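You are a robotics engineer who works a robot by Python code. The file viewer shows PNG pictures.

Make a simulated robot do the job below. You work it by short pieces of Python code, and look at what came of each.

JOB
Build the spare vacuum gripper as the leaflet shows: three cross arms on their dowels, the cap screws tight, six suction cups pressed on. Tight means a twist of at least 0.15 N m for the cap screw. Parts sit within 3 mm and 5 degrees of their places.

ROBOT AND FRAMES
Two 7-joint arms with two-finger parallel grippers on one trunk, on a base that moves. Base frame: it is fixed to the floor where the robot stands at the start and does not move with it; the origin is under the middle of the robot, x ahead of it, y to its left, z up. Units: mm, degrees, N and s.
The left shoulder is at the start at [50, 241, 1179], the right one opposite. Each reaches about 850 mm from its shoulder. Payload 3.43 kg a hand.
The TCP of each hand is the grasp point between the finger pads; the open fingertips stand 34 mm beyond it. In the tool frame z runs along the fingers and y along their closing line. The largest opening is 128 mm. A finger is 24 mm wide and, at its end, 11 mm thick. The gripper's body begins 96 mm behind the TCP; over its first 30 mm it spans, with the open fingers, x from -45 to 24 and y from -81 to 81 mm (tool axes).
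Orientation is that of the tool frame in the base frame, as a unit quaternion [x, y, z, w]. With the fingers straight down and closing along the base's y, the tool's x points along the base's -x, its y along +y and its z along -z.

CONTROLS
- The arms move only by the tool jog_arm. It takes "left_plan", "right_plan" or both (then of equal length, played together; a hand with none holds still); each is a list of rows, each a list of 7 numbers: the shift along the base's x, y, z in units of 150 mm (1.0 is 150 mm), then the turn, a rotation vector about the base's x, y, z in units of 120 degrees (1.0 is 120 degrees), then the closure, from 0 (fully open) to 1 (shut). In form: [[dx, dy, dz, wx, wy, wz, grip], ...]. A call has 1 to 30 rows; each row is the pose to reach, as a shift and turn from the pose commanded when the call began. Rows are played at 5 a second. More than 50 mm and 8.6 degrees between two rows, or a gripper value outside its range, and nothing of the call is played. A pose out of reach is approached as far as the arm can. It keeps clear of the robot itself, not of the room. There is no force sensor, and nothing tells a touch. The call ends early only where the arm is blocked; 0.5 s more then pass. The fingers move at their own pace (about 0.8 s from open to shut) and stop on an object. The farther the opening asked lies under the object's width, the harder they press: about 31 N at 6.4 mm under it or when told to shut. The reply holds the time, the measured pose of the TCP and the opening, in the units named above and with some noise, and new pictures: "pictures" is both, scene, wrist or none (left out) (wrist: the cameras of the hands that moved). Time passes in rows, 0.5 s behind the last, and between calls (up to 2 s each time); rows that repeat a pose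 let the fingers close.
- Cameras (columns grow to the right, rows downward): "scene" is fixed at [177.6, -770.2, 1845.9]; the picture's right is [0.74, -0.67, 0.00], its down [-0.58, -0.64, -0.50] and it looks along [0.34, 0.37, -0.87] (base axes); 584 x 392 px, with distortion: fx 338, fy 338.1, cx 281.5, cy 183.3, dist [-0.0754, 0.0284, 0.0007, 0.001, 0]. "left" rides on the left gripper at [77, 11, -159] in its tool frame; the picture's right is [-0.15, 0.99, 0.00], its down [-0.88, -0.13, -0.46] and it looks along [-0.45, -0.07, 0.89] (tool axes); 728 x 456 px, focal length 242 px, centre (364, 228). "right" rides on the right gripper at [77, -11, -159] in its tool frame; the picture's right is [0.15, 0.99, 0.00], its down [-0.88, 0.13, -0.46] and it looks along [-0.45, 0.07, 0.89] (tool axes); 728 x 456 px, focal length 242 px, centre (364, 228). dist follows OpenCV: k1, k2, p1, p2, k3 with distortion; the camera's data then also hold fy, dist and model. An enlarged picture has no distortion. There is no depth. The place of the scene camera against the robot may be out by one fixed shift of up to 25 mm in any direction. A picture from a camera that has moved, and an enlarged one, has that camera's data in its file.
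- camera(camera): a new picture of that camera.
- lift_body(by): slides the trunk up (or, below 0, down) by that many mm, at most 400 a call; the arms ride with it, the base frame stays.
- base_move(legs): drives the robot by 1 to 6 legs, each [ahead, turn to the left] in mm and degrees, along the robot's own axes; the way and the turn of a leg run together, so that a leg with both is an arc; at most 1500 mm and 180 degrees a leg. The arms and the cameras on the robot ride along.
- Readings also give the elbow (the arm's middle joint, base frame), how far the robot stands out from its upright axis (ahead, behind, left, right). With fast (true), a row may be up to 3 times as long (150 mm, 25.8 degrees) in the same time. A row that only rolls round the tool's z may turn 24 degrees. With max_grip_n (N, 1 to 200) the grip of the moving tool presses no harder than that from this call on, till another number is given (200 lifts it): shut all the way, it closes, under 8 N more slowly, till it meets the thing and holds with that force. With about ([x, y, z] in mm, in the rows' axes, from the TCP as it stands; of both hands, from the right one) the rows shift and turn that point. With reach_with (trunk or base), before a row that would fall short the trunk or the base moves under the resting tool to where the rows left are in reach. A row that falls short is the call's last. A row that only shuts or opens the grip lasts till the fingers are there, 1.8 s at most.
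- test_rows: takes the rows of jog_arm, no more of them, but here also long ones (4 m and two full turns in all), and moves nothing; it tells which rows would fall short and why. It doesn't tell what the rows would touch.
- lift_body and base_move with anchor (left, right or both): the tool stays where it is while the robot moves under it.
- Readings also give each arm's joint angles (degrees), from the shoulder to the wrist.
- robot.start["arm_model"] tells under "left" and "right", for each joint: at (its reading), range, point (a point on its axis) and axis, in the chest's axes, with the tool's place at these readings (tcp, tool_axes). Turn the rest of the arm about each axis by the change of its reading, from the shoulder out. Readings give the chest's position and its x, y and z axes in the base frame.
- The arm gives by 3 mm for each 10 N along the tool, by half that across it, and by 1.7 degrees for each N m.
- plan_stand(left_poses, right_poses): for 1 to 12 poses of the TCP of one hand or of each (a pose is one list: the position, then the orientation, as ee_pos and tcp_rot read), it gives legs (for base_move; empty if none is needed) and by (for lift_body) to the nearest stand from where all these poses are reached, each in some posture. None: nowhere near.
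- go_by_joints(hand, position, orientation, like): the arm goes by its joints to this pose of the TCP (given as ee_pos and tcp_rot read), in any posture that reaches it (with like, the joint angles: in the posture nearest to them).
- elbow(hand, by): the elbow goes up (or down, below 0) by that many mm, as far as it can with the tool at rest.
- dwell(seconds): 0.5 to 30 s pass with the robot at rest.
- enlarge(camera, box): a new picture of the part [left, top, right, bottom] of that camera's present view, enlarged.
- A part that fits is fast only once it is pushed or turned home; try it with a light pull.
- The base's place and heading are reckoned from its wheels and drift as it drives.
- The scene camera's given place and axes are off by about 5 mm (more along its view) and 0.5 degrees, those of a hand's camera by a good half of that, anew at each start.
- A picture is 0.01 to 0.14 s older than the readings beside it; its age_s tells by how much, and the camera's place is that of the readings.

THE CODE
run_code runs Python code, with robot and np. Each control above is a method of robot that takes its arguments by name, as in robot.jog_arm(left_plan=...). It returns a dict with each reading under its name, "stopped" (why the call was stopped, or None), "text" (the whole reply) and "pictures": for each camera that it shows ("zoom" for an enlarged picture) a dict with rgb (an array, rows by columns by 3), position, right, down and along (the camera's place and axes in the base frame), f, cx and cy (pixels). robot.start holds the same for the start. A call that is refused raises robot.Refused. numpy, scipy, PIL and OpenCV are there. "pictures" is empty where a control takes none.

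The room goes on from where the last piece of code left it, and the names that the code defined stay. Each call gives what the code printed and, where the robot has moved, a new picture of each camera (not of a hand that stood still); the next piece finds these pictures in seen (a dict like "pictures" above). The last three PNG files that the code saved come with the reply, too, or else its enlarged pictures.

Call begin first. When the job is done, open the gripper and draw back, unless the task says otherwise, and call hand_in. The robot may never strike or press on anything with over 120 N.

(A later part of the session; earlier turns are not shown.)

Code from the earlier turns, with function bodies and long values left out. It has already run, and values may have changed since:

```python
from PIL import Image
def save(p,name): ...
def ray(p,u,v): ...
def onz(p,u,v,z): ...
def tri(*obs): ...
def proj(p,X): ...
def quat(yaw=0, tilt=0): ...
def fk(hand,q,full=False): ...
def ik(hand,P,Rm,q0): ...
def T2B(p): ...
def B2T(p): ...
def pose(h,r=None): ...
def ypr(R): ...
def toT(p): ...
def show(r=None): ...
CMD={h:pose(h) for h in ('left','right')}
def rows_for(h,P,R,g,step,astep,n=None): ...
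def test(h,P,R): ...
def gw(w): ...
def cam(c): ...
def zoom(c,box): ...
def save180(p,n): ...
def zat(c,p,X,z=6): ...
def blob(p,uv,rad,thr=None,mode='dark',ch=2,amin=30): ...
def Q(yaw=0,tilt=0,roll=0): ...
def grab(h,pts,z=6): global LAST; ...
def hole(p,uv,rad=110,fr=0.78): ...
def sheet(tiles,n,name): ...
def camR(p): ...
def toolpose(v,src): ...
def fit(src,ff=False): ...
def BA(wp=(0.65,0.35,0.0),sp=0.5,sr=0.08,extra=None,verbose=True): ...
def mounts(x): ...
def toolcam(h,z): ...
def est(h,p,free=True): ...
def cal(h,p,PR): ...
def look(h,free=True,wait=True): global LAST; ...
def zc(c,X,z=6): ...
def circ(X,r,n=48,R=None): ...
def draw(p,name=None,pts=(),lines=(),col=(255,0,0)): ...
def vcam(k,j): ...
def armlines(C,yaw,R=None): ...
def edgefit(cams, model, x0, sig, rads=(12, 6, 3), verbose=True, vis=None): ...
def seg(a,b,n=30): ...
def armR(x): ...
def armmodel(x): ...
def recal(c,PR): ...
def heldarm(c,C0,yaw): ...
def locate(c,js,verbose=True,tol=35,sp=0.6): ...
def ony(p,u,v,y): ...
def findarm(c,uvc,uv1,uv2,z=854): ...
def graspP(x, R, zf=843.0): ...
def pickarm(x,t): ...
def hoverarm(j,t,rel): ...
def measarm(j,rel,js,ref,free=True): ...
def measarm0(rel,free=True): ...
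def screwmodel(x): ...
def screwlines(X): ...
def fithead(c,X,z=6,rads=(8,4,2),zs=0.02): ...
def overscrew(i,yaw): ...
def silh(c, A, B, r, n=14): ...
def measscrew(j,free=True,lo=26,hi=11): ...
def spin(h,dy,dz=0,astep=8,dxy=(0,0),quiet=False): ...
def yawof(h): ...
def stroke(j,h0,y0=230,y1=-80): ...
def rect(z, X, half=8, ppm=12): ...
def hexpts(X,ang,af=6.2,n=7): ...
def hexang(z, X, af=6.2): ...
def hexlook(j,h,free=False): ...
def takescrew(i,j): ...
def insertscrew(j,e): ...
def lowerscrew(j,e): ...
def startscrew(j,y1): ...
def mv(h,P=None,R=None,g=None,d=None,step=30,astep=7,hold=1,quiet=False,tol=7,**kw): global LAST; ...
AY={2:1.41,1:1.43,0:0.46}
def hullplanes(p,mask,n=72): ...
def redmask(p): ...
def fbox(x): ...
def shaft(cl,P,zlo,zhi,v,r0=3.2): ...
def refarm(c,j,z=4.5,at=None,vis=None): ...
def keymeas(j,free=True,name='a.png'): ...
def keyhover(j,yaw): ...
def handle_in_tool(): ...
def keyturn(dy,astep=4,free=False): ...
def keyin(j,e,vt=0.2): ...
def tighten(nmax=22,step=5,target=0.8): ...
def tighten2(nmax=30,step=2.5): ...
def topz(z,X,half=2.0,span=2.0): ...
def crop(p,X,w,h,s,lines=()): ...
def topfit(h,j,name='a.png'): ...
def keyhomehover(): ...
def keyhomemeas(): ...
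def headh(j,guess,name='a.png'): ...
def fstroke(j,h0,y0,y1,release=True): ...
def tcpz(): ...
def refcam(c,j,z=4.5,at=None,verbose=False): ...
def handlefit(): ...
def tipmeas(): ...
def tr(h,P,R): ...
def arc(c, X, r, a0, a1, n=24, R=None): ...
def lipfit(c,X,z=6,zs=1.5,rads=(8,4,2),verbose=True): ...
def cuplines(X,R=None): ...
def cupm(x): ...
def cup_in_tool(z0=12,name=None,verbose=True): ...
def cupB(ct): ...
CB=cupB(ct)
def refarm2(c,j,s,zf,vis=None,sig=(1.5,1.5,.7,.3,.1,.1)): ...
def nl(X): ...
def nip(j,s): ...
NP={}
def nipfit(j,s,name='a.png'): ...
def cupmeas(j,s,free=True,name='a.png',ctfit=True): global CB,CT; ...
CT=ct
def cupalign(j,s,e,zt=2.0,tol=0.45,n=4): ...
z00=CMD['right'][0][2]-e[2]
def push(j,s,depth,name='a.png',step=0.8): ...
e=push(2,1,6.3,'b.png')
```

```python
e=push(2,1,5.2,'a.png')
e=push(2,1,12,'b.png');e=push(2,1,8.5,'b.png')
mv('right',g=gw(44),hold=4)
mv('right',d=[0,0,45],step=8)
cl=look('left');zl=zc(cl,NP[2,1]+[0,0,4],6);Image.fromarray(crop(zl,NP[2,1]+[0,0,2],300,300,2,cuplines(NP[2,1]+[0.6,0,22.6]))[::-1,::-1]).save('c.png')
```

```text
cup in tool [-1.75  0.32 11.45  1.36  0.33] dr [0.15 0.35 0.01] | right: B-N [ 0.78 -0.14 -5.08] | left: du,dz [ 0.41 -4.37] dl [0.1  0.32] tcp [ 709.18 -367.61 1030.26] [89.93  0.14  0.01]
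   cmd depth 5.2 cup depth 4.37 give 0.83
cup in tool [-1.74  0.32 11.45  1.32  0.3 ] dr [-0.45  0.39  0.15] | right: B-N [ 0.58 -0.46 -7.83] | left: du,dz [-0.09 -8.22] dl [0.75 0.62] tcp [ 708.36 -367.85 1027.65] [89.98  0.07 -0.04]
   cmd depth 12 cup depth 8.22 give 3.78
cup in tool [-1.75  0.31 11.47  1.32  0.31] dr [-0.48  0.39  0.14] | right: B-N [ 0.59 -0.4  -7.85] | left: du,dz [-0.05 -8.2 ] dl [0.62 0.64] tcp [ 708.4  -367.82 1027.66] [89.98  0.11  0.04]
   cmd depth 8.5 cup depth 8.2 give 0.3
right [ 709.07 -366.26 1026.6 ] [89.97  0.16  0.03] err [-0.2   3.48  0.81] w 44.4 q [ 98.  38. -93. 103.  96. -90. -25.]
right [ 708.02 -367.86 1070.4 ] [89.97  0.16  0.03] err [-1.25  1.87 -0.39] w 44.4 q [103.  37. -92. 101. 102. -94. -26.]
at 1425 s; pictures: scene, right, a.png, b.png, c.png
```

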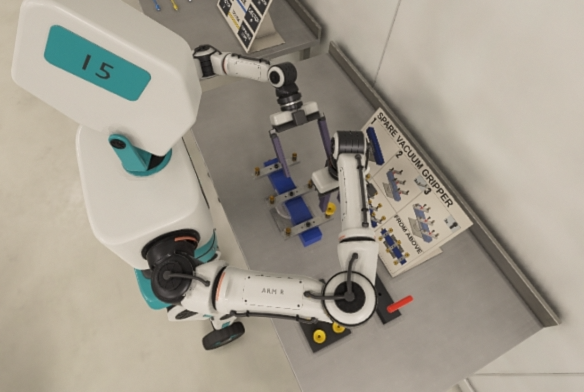

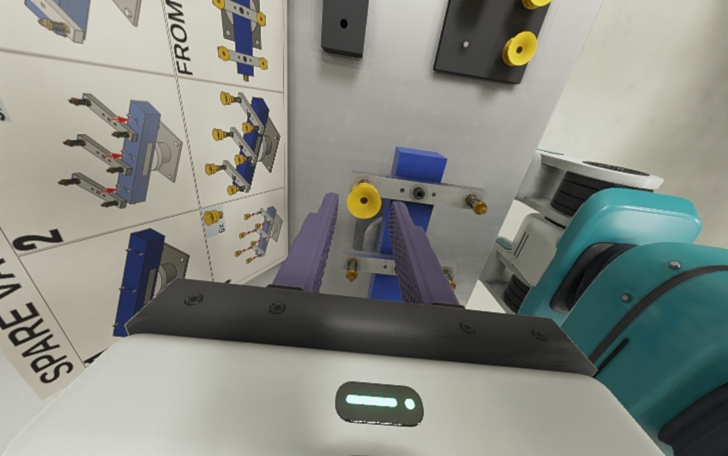

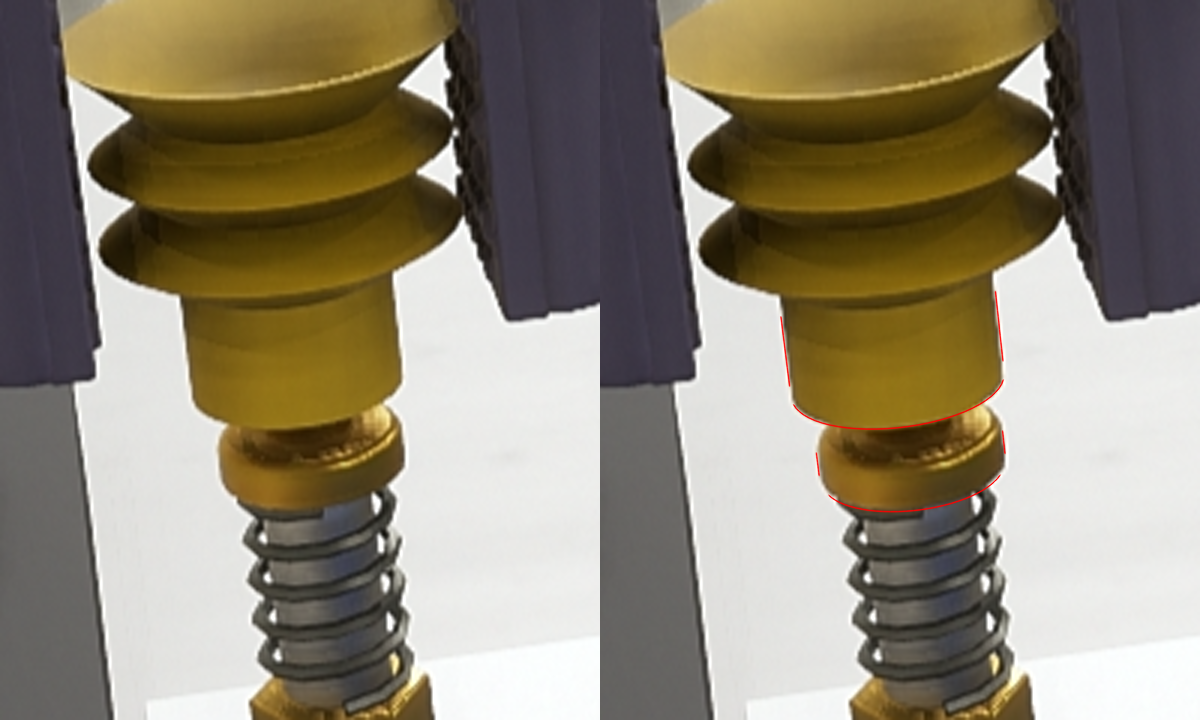

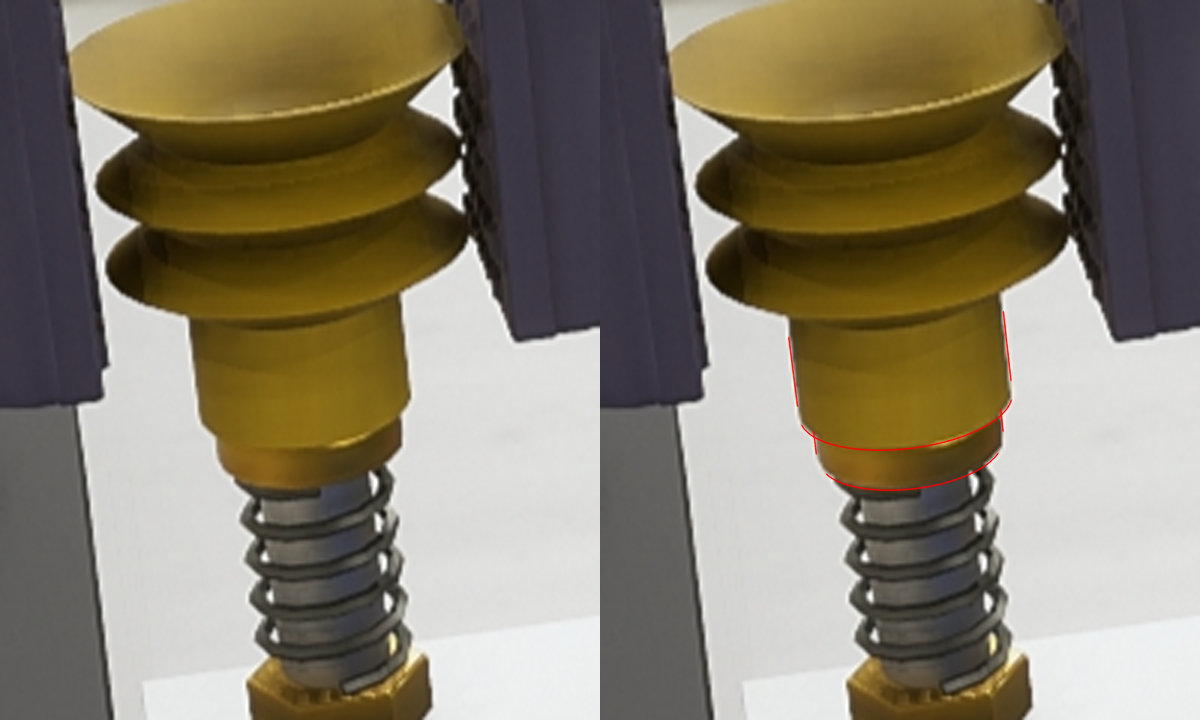

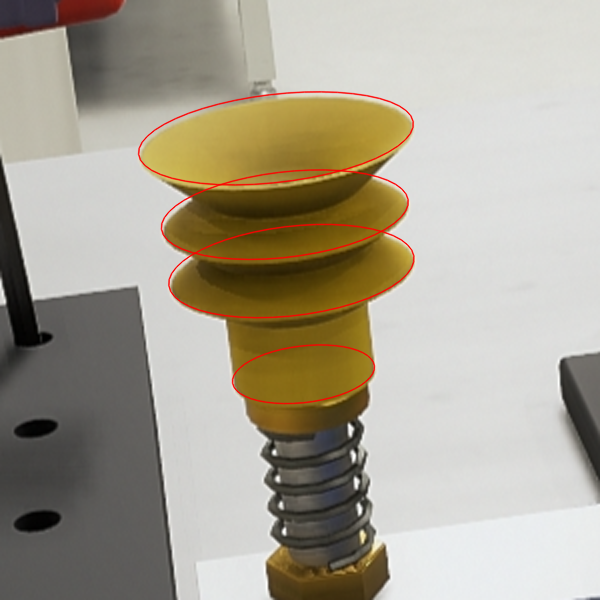

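```python
P=CMD['right'][0].copy();P[2]=z00-8
mv('right',P+[-0.3,0.3,0],step=8)
robot.dwell(seconds=0.5);print(cup_in_tool(z0=11.4))
mv('right',g=gw(36),hold=2,quiet=True)
mv('right',g=gw(22),hold=5)
e=push(2,1,8);e=push(2,1,12);e=push(2,1,8);e=push(2,1,6.8)
```

```text
right [ 708.24 -368.85 1026.3 ] [89.97  0.16  0.03] err [-0.74  0.59  0.01] w 44.4 q [ 99.  38. -94. 103.  97. -90. -25.]
fit [-2.32 -0.   10.68  0.19  0.21] n 141 med px 0.07
[-2.32 -0.   10.68  0.19  0.21]
right [ 708.14 -368.88 1026.5 ] [89.97  0.16  0.03] err [-0.83  0.56  0.21] w 30.2 q [ 99.  38. -94. 103.  97. -90. -25.]
cup in tool [-2.45  0.31 11.    1.29  0.45] dr [ 0.04 -0.2   0.03] | right: B-N [ 0.46 -0.47 -8.14] | left: du,dz [-0.05 -8.24] dl [0.5  0.08] tcp [ 708.78 -369.13 1026.77] [89.91  0.13  0.01]
   cmd depth 8 cup depth 8.24 give -0.24
cup in tool [-2.43  0.3  10.95  1.28  0.43] dr [ 0.02 -0.2   0.02] | right: B-N [ 0.48 -0.24 -8.03] | left: du,dz [-0.05 -8.22] dl [0.67 0.1 ] tcp [ 708.85 -368.78 1026.84] [89.81  0.    0.13]
   cmd depth 12 cup depth 8.22 give 3.78
cup in tool [-2.44  0.3  10.97  1.33  0.39] dr [0.56 0.32 0.01] | right: B-N [ 0.41 -0.17 -8.09] | left: du,dz [-0.03 -8.21] dl [0.45 0.11] tcp [ 709.26 -368.22 1026.78] [89.82 -0.01  0.08]
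   cmd depth 8 cup depth 8.21 give -0.21
cup in tool [-2.44  0.29 11.    1.26  0.31] dr [0.51 0.43 0.03] | right: B-N [ 0.39 -0.17 -8.15] | left: du,dz [-0.02 -8.19] dl [0.35 0.15] tcp [ 709.22 -368.23 1026.76] [89.83  0.1   0.08]
   cmd depth 6.8 cup depth 8.19 give -1.39
at 1436 s; pictures: scene, right, a.png
```

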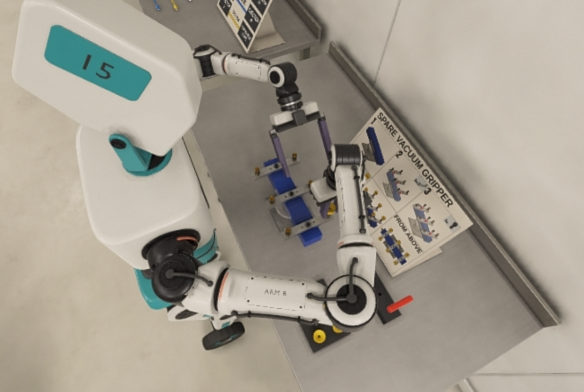

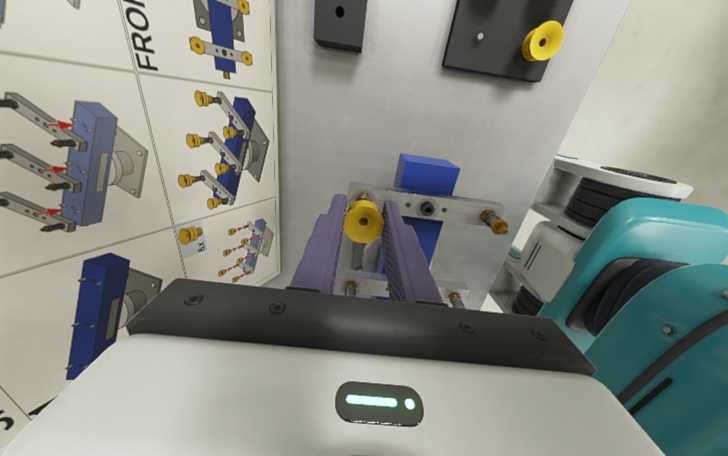

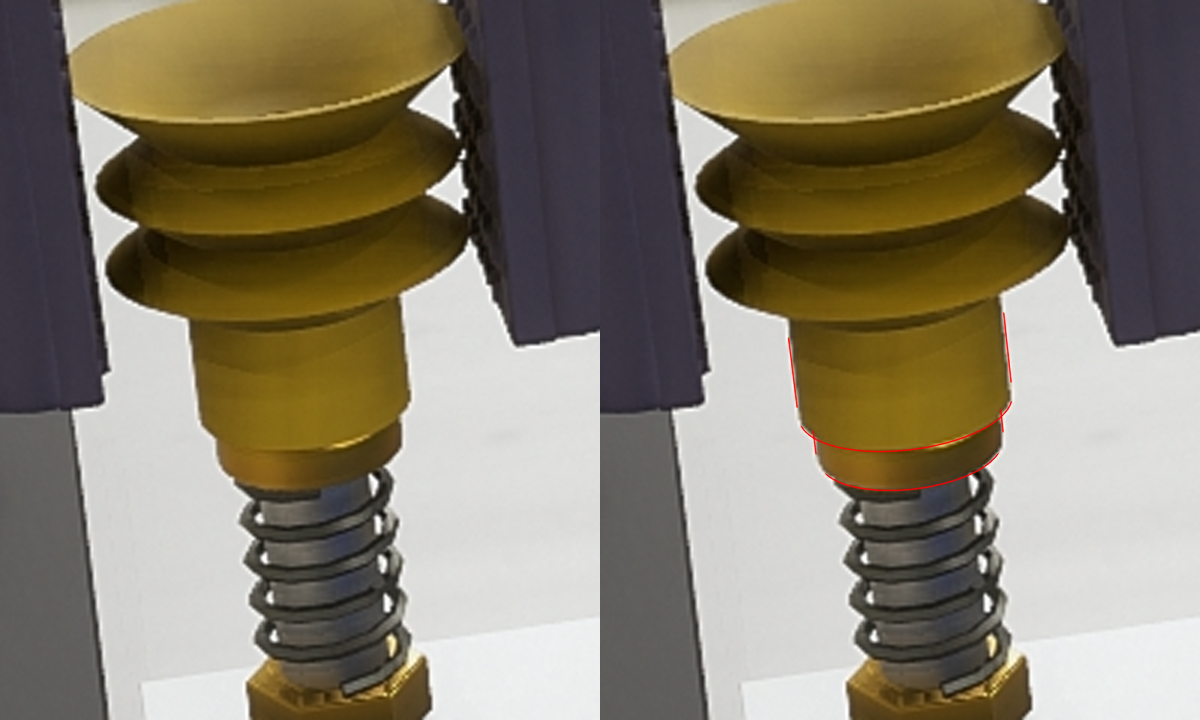

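```python
def cuprelease(j,s):
    P=CMD['right'][0].copy();P[2]=z00-10
    mv('right',P,step=1,quiet=True,hold=2)
    mv('right',g=gw(44),hold=4,quiet=True)
    mv('right',d=[0,0,55],step=8,quiet=True)
    cl=look('left');zl=zc(cl,NP[j,s]+[0,0,4],6);return crop(zl,NP[j,s]+[0,0,2],240,260,2)[::-1,::-1]
def cupreach(u,v):
    R=Q(90)
    mv('right',[u+0.7,v-1,1082],R,g=gw(44),quiet=True)
    mv('right',[u+0.7,v-1,935],R,step=25,quiet=True)
    c=look('right');x,z=lipfit(c,[u,v,881.6],zs=0.3);d=x[:2]-c['PR'][0][:2]
    if np.abs(d).max()>4: raise RuntimeError('far off %s'%d)
    mv('right',np.r_[CMD['right'][0][:2]+d+[0,0.5],920],quiet=True)
    mv('right',np.r_[CMD['right'][0][:2],893],step=7)
    robot.dwell(seconds=0.5);ct=cup_in_tool(z0=11.4)
    if abs(ct[1])>0.9 or abs(ct[0])>2.2:
        mv('right',d=0.8*R.apply([ct[0],ct[1],0]),quiet=True);robot.dwell(seconds=0.5);ct=cup_in_tool(z0=11.4)
    return ct
def cupgrab():
    global CT,CB
    mv('right',g=gw(36),hold=2,quiet=True)
    mv('right',g=gw(22),hold=5)
    mv('right',d=[0,0,16],step=2.5,quiet=True)
    mv('right',d=[0,0,30],step=15,quiet=True)
    CT=cup_in_tool(z0=11.4,name='b.png');CB=cupB(CT);return CT
im=cuprelease(2,1);Image.fromarray(im).save('a.png')
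ct=cupreach(545,-532.1);print(cupgrab())
```

```text
fit [ 544.83 -531.73  881.55] n 70 med px 0.19
right [ 544.58 -531.29  894.3 ] [89.97 -0.13 -0.19] err [-0.52  1.05  1.3 ] w 44.4 q [  79.   82. -102.  136.   72.  -76.  -33.]
fit [-0.05  0.01 12.71 -0.25 -0.03] n 141 med px 0.12
right [ 544.36 -531.25  894.3 ] [89.97 -0.13 -0.19] err [-0.74  1.08  1.3 ] w 30.3 q [  79.   82. -102.  136.   72.  -76.  -33.]
fit [ 0.03  0.49 12.41  2.27  0.59] n 133 med px 0.27
[ 0.03  0.49 12.41  2.27  0.59]
at 1454 s; pictures: scene, right, a.png, b.png
```

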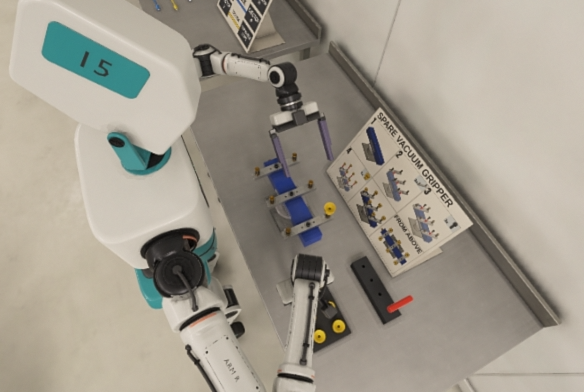

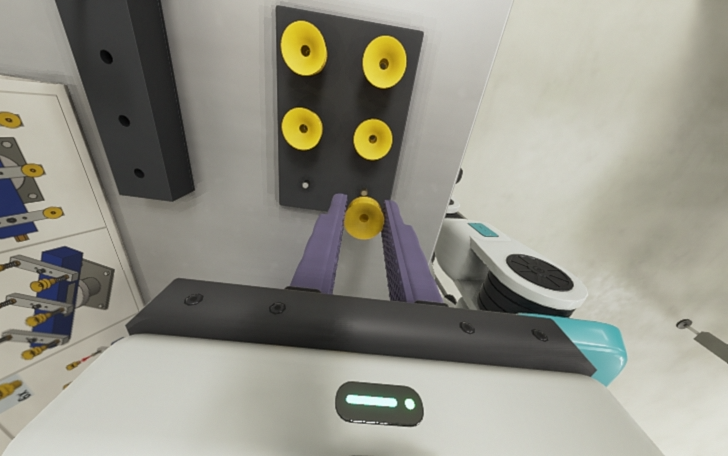

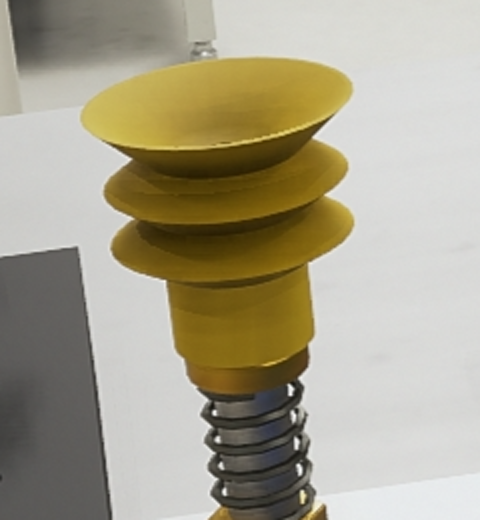

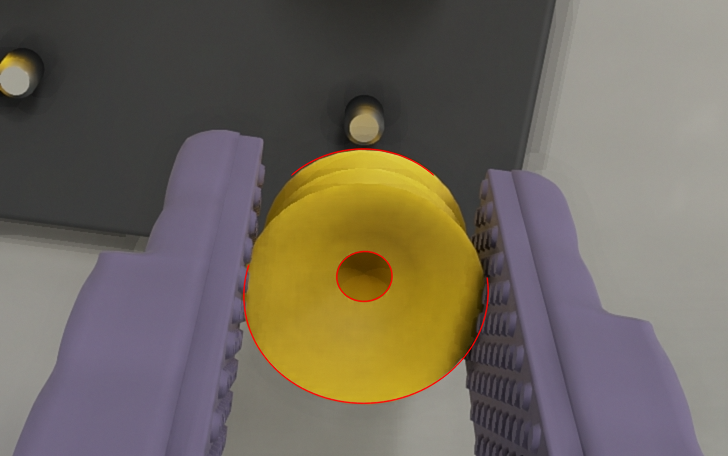

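```python
def cuphover(j,s):
    R=Q(90);N=nip(j,s)
    P=CMD['right'][0].copy();P[2]=1085
    mv('right',P,R,quiet=True)
    mv('left',[N[0],N[1]+150,1062],Q(-90,45))
    mv('right',N+[0,0,45]-R.apply(CB),R)
    i=nipfit(j,s);Image.fromarray(i).save('b.png')
    mv('right',d=[0,0,-30],step=10,quiet=True)
    e,er=cupmeas(j,s)
    if np.abs(e-er)[[0,2]].max()>1.5: raise RuntimeError('cams disagree')
    mv('right',d=[-e[0],-e[1],4-e[2]],step=3,quiet=True)
    e,er=cupmeas(j,s)
    if np.abs(e-er)[[0,2]].max()>1.5: raise RuntimeError('cams disagree')
    return cupalign(j,s,e)
e=cuphover(2,-1);print(e)
```

```text
left [ 579.24 -215.99 1063.7 ] [-90.27  44.61   0.02] err [-1.26  0.67  1.7 ] w 127.7 q [ 66.  45. -64. 133.  90. -63.  -8.]
right [ 578.25 -363.79 1081.  ] [89.97  0.16  0.03] err [-1.55  2.52 -0.28] w 30.3 q [101.  44. -82. 129. 106. -97.  -4.]
fit [ 645.07 -366.17  957.91    0.15   -0.      0.  ] n 130 med px 0.25
fit [ 580.38 -366.57] n 71 med px 0.24
dr [0.57 0.23 0.01] nipple - nominal [-0.12 -0.    0.  ]
cup in tool [-0.44  0.19 13.46 -0.69  0.24] dr [1.24 0.58 0.01] | right: B-N [-3.    1.44 13.87] | left: du,dz [-2.97 14.05] dl [ 0.57 -0.31] tcp [ 579.16 -364.94 1051.24] [89.97  0.09 -0.01]
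cup in tool [-0.45  0.19 13.44 -0.83  0.34] dr [0.09 0.4  0.04] | right: B-N [ 1.19 -0.13  4.37] | left: du,dz [1.36 4.31] dl [ 0.58 -0.32] tcp [ 582.28 -366.64 1041.74] [89.96  0.09 -0.01]
cup in tool [-0.54  0.23 13.55 -0.55  0.55] dr [ 0.4   0.92 -0.04] | right: B-N [ 0.05 -0.51  1.72] | left: du,dz [0.07 2.29] dl [ 0.5  -0.34] tcp [ 581.34 -366.47 1039.14] [89.97  0.07 -0.01]
cup in tool [-0.53  0.25 13.52 -0.41  0.63] dr [ 0.1   0.51 -0.02] | right: B-N [0.55 0.34 1.78] | left: du,dz [0.49 2.22] dl [ 0.51 -0.33] tcp [ 581.48 -366.   1039.18] [90.   0.1 -0. ]
cup in tool [-0.54  0.24 13.57 -0.48  0.51] dr [0.31 1.19 0.  ] | right: B-N [-0.02 -0.66  2.05] | left: du,dz [-0.05  2.18] dl [ 0.56 -0.32] tcp [ 581.16 -366.37 1039.52] [89.98  0.08  0.  ]
cup in tool [-0.52  0.25 13.5  -0.36  0.58] dr [-0.01  0.66 -0.01] | right: B-N [-0.15  0.16  1.48] | left: du,dz [-0.26  1.62] dl [ 0.59 -0.33] tcp [ 580.67 -366.04 1038.86] [89.97  0.1   0.01]
[-0.26  0.16  1.62]
at 1467 s; pictures: scene, right, left, b.png, a.png
```

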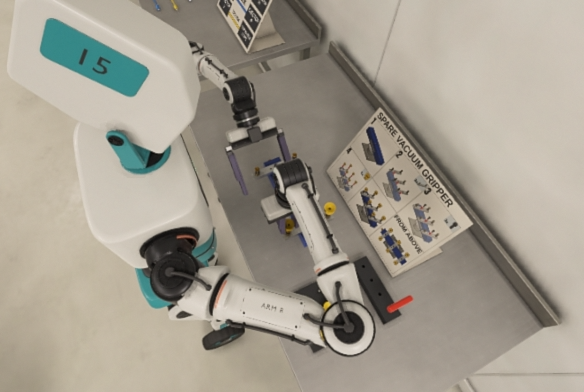

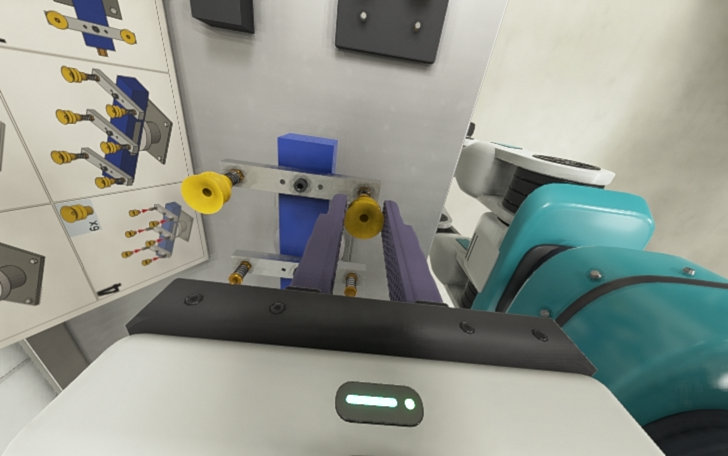

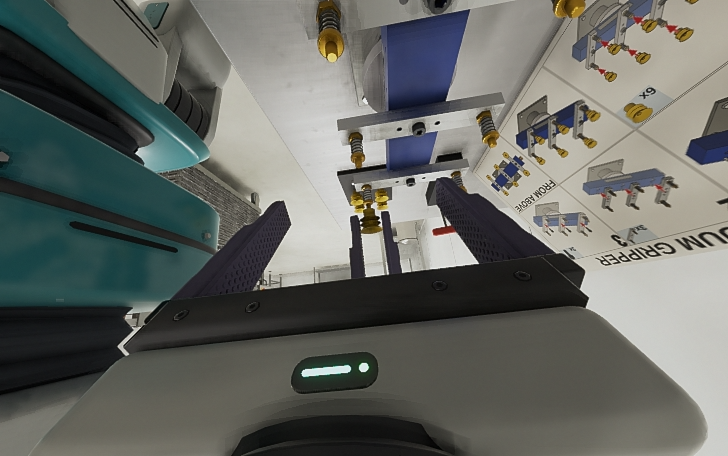

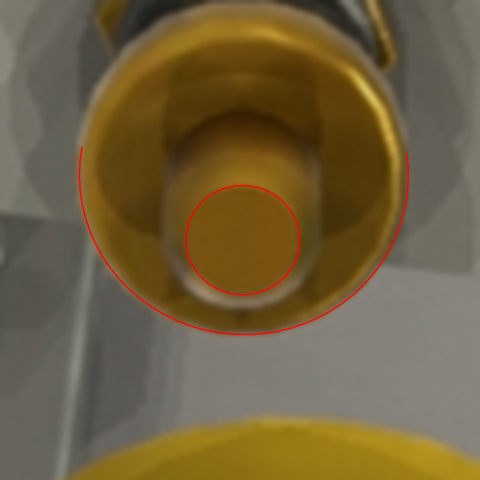

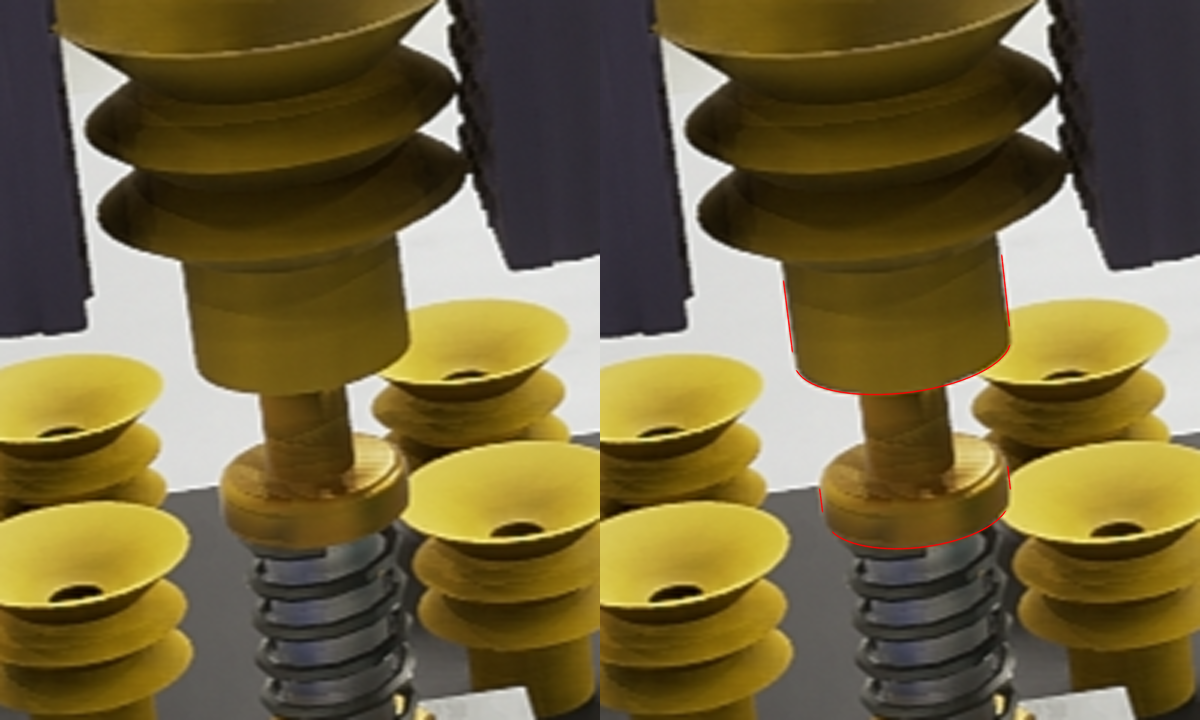

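```python
def cuppress(j,s,e):
    global z00
    z00=CMD['right'][0][2]-e[2]
    e=push(j,s,3.5)
    if e[2]>-2: raise RuntimeError('not entering')
    z00=0.5*z00+0.5*(CMD['right'][0][2]-e[2])
    e=push(j,s,7)
    e=push(j,s,13.5,'a.png')
    if e[2]>-7.3: raise RuntimeError('not home')
    e=push(j,s,8.5,'b.png')
    e=push(j,s,6.6,'b.png')
    return e
e=cuppress(2,-1,e)
```

```text
cup in tool [-0.44  0.14 13.44 -1.05  0.37] dr [0.26 1.64 0.08] | right: B-N [-0.57  0.09 -2.3 ] | left: du,dz [-0.33 -2.7 ] dl [ 0.48 -0.28] tcp [ 580.68 -365.15 1035.11] [89.96  0.07 -0.11]
   cmd depth 3.5 cup depth 2.7 give 0.8
cup in tool [-0.48  0.25 13.44 -0.34  0.69] dr [0.34 1.18 0.27] | right: B-N [-0.13  0.24 -6.37] | left: du,dz [-0.06 -7.36] dl [ 0.45 -0.34] tcp [ 581.02 -365.23 1031.23] [89.92 -0.06  0.01]
   cmd depth 7 cup depth 7.36 give -0.36
cup in tool [-0.52  0.27 13.5  -0.33  0.83] dr [-0.18  0.51  0.02] | right: B-N [ 0.22  0.01 -8.23] | left: du,dz [-0.03 -8.16] dl [ 1.4 -0.5] tcp [ 580.47 -366.32 1029.18] [89.89  0.24 -0.5 ]
   cmd depth 13.5 cup depth 8.16 give 5.34
cup in tool [-0.5   0.2  13.47 -0.56  0.69] dr [-0.21  0.52 -0.02] | right: B-N [ 0.14  0.06 -8.16] | left: du,dz [-0.01 -8.04] dl [ 0.65 -0.3 ] tcp [ 580.46 -366.25 1029.19] [89.88  0.16 -0.46]
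   cmd depth 8.5 cup depth 8.04 give 0.46
cup in tool [-0.48  0.22 13.43 -0.35  0.65] dr [-0.19  0.58 -0.  ] | right: B-N [ 0.21  0.03 -8.11] | left: du,dz [-0.05 -8.07] dl [ 0.62 -0.24] tcp [ 580.46 -366.22 1029.22] [89.88  0.15 -0.45]
   cmd depth 6.6 cup depth 8.07 give -1.47
at 1477 s; pictures: scene, right, a.png, b.png
```

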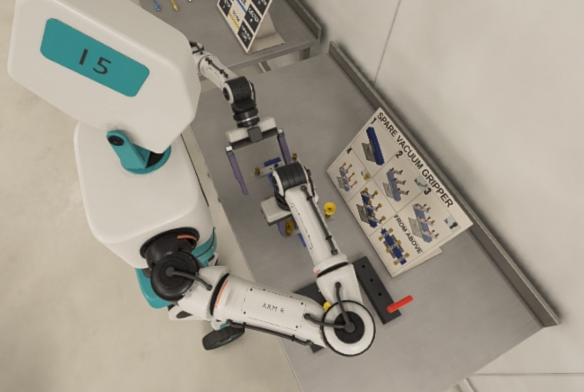

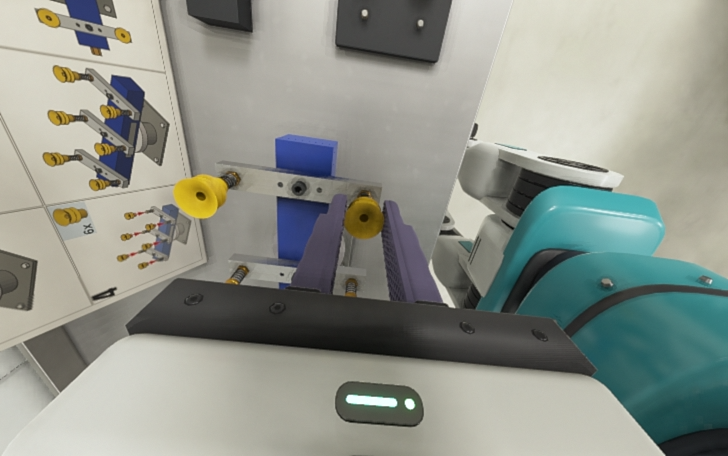

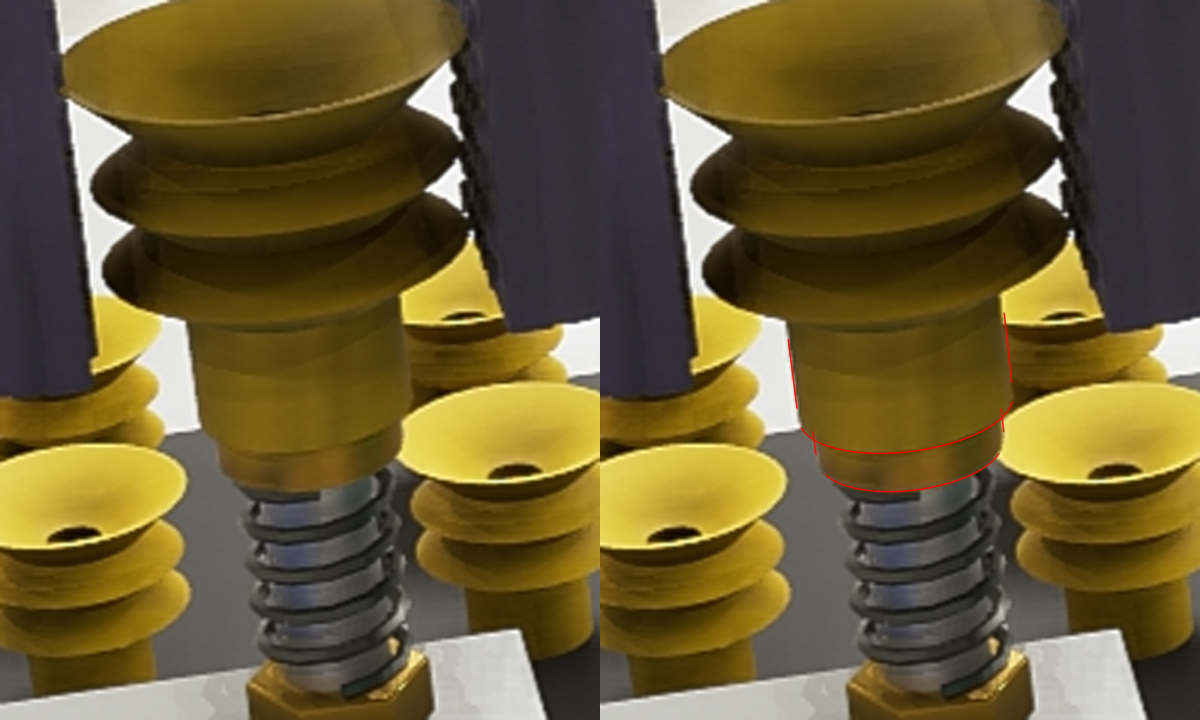

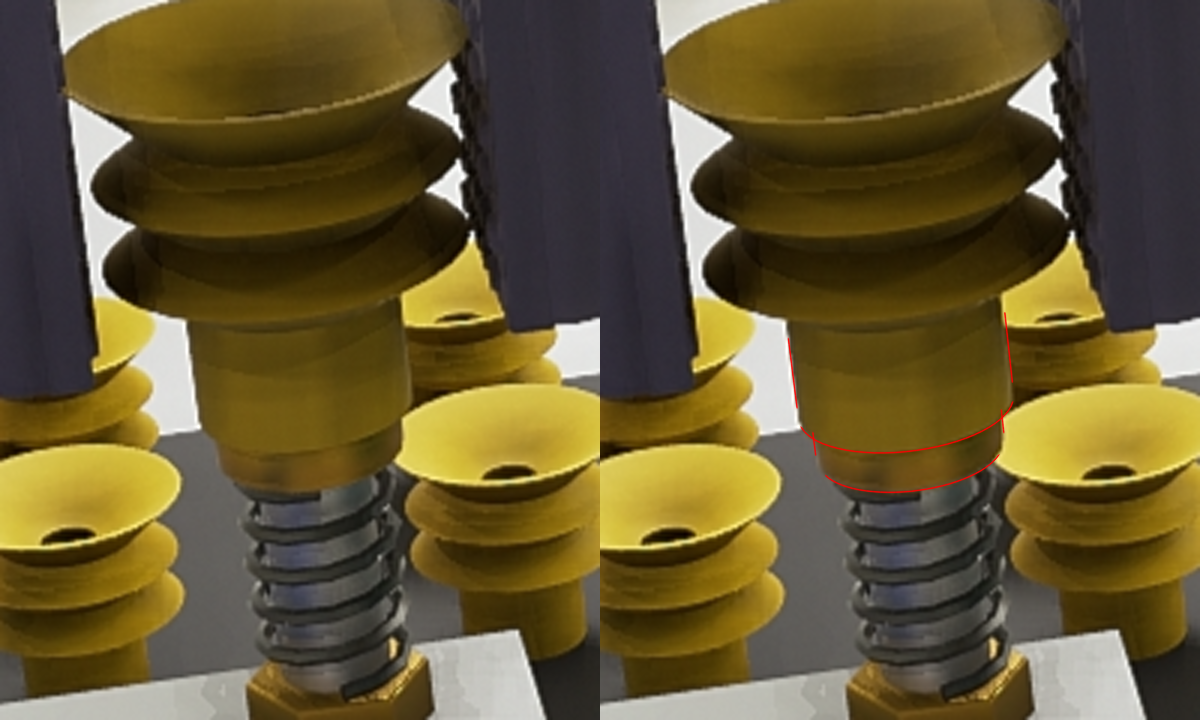

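```python
im=cuprelease(2,-1);Image.fromarray(im).save('a.png')
ct=cupreach(545.2,-587.1);print(cupgrab())
```

```text
fit [ 544.27 -587.35  881.55] n 73 med px 0.25
right [ 543.25 -585.51  894.1 ] [89.97  0.32  0.05] err [-1.51  3.05  1.1 ] w 44.1 q [ 74.  91. -96. 132.  75. -73. -47.]
fit [-0.5   0.06 12.34 -0.02  0.34] n 141 med px 0.11
right [ 543.16 -585.55  893.9 ] [89.97  0.32  0.05] err [-1.61  3.01  0.9 ] w 30.4 q [ 74.  91. -96. 132.  75. -73. -47.]
fit [-0.57  0.28 12.41  0.53  0.35] n 139 med px 0.17
[-0.57  0.28 12.41  0.53  0.35]
at 1494 s; pictures: scene, right, a.png, b.png
```

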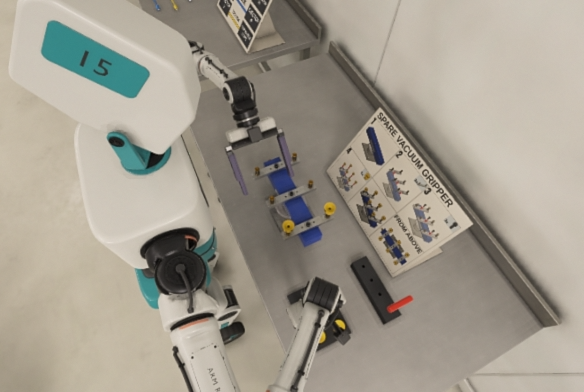

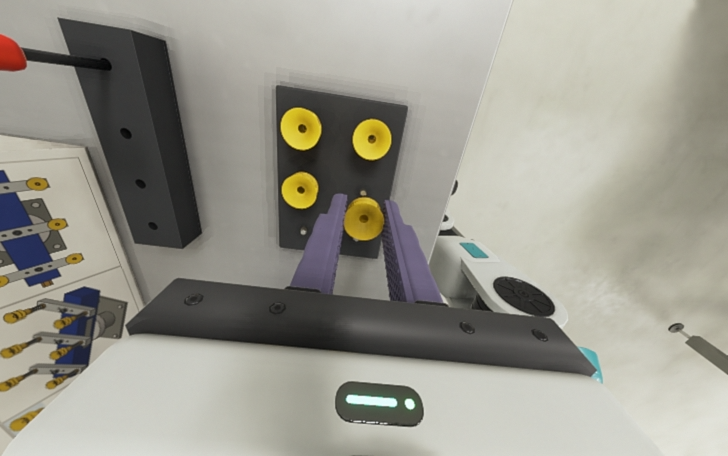

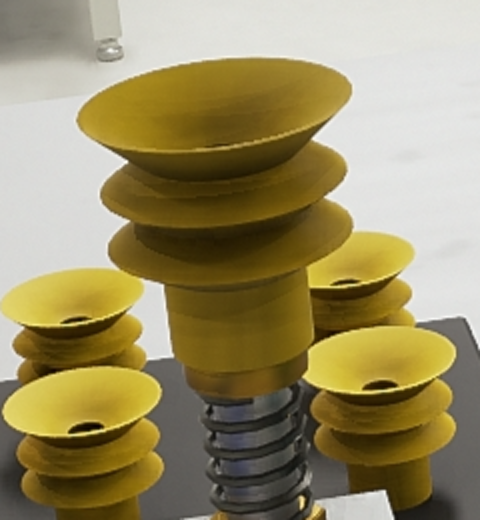

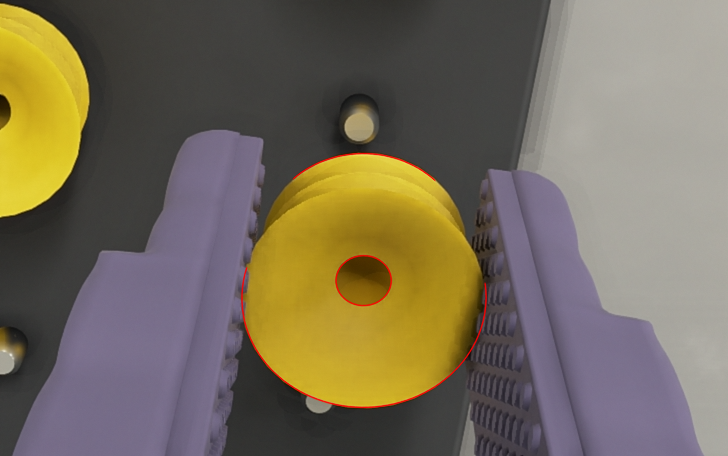

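```python
AY[1]=0.5
e=cuphover(1,-1);print(e)
```

```text
left [ 578.99 -106.7  1062.1 ] [-90.4   44.93   0.03] err [-1.61 -0.04  0.1 ] w 127.7 q [ 59.  70. -55. 134. 109. -62. -33.]
right [ 578.57 -255.26 1081.9 ] [89.97  0.35 -0.11] err [-2.03  1.78  0.59] w 30.3 q [ 97.  21. -80. 118. 102. -98.   8.]
fit [ 644.6  -255.96  957.89    0.32    0.      0.  ] n 140 med px 0.34
fit [ 580.65 -256.49] n 71 med px 0.3
dr [ 0.    0.14 -0.01] nipple - nominal [ 0.05 -0.03  0.  ]
cup in tool [-0.94  0.31 13.12  0.41  0.57] dr [0.45 0.17 0.03] | right: B-N [-0.83  0.96 15.14] | left: du,dz [-0.89 13.67] dl [ 0.88 -0.29] tcp [ 580.33 -256.13 1052.19] [89.96  0.18 -0.04]
cup in tool [-0.92  0.31 13.11  0.32  0.53] dr [ 0.14 -0.03 -0.03] | right: B-N [-0.04  0.52  5.58] | left: du,dz [-0.25  6.35] dl [ 0.98 -0.28] tcp [ 580.83 -256.73 1042.55] [89.96  0.11 -0.08]
cup in tool [-0.92  0.28 13.1   0.12  0.55] dr [ 0.43  0.06 -0.13] | right: B-N [-0.11 -0.26  0.88] | left: du,dz [-0.36  1.89] dl [ 0.93 -0.29] tcp [ 581.14 -257.48 1037.75] [89.93  0.21 -0.06]
[-0.36 -0.26  1.89]
at 1505 s; pictures: scene, right, left, b.png, a.png
```

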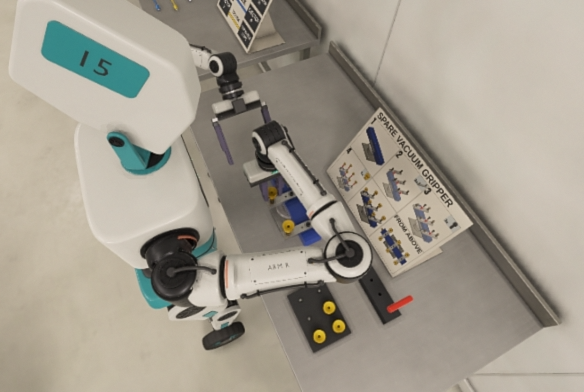

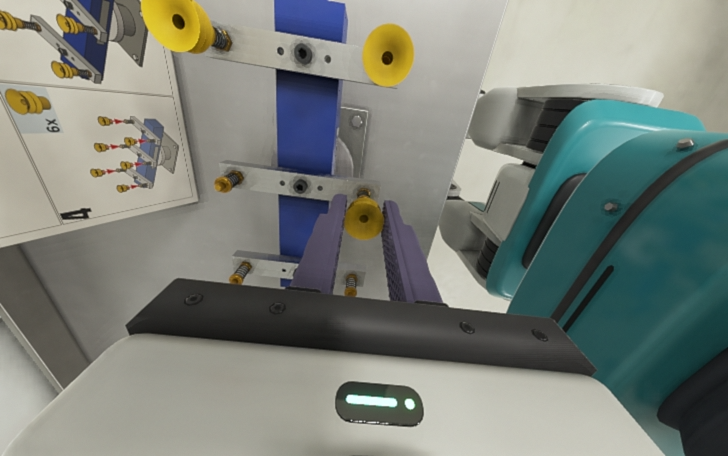

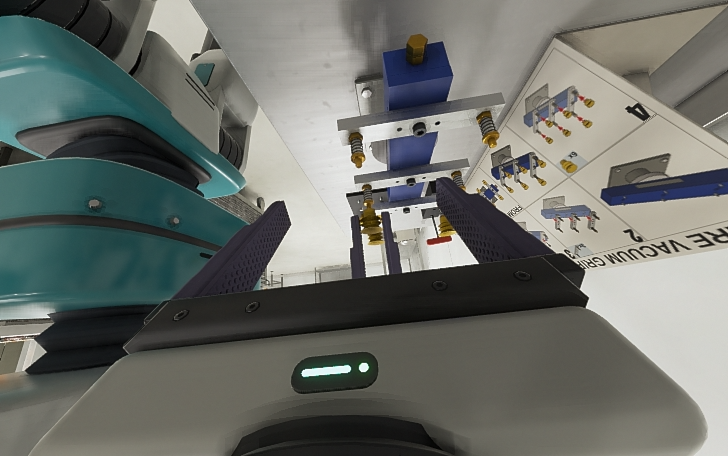

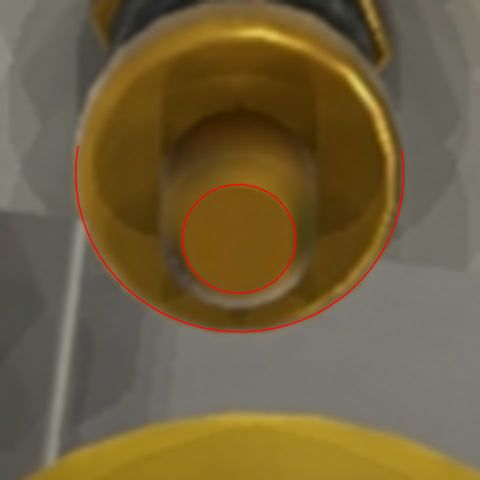

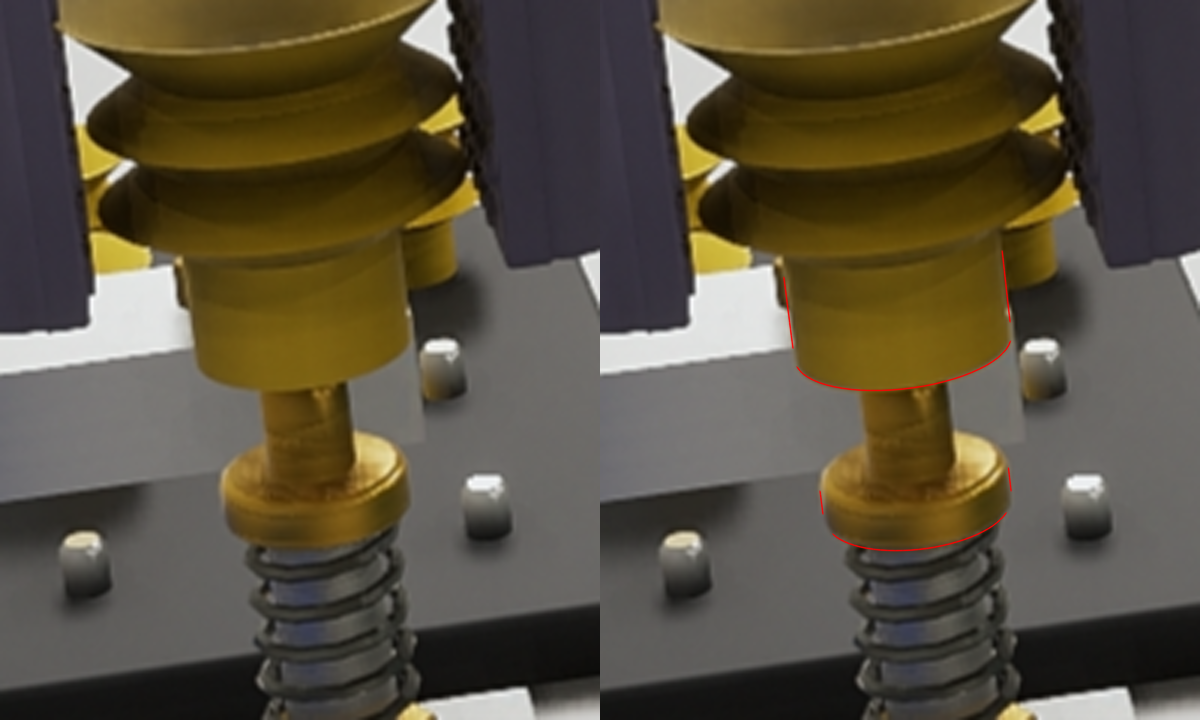

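```python
e=cuppress(1,-1,e)
```

```text
cup in tool [-0.91  0.27 13.06 -0.02  0.59] dr [0.05 1.21 0.1 ] | right: B-N [ 0.23 -0.55 -3.62] | left: du,dz [ 0.41 -3.92] dl [ 0.79 -0.32] tcp [ 581.13 -256.64 1033.43] [89.93  0.28 -0.09]
   cmd depth 3.5 cup depth 3.92 give -0.42
cup in tool [-0.93  0.26 13.11 -0.06  0.57] dr [0.28 0.93 0.04] | right: B-N [ 0.3  -0.22 -7.41] | left: du,dz [ 0.3  -7.21] dl [ 0.92 -0.24] tcp [ 581.43 -256.64 1029.64] [89.9   0.31 -0.12]
   cmd depth 7 cup depth 7.21 give -0.21
cup in tool [-0.96  0.31 13.13  0.28  0.81] dr [-0.41  0.26  0.01] | right: B-N [ 0.23  0.07 -8.03] | left: du,dz [ 0.08 -7.96] dl [ 1.69 -0.28] tcp [ 580.39 -256.89 1029.01] [89.91  0.25 -0.34]
   cmd depth 13.5 cup depth 7.96 give 5.54
cup in tool [-0.94  0.28 13.12  0.02  0.68] dr [-0.33  0.44  0.03] | right: B-N [ 0.05 -0.01 -8.  ] | left: du,dz [ 0.04 -8.01] dl [1.28 0.07] tcp [ 580.38 -256.86 1029.04] [89.95  0.29 -0.35]
   cmd depth 8.5 cup depth 8.01 give 0.49
cup in tool [-0.93  0.28 13.09 -0.03  0.63] dr [-0.36  0.62  0.05] | right: B-N [ 0.05 -0.01 -7.71] | left: du,dz [ 0.07 -8.01] dl [1.24 0.13] tcp [ 580.57 -256.57 1029.33] [89.9   0.11 -0.09]
   cmd depth 6.6 cup depth 8.01 give -1.41
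at 1515 s; pictures: scene, right, a.png, b.png
```

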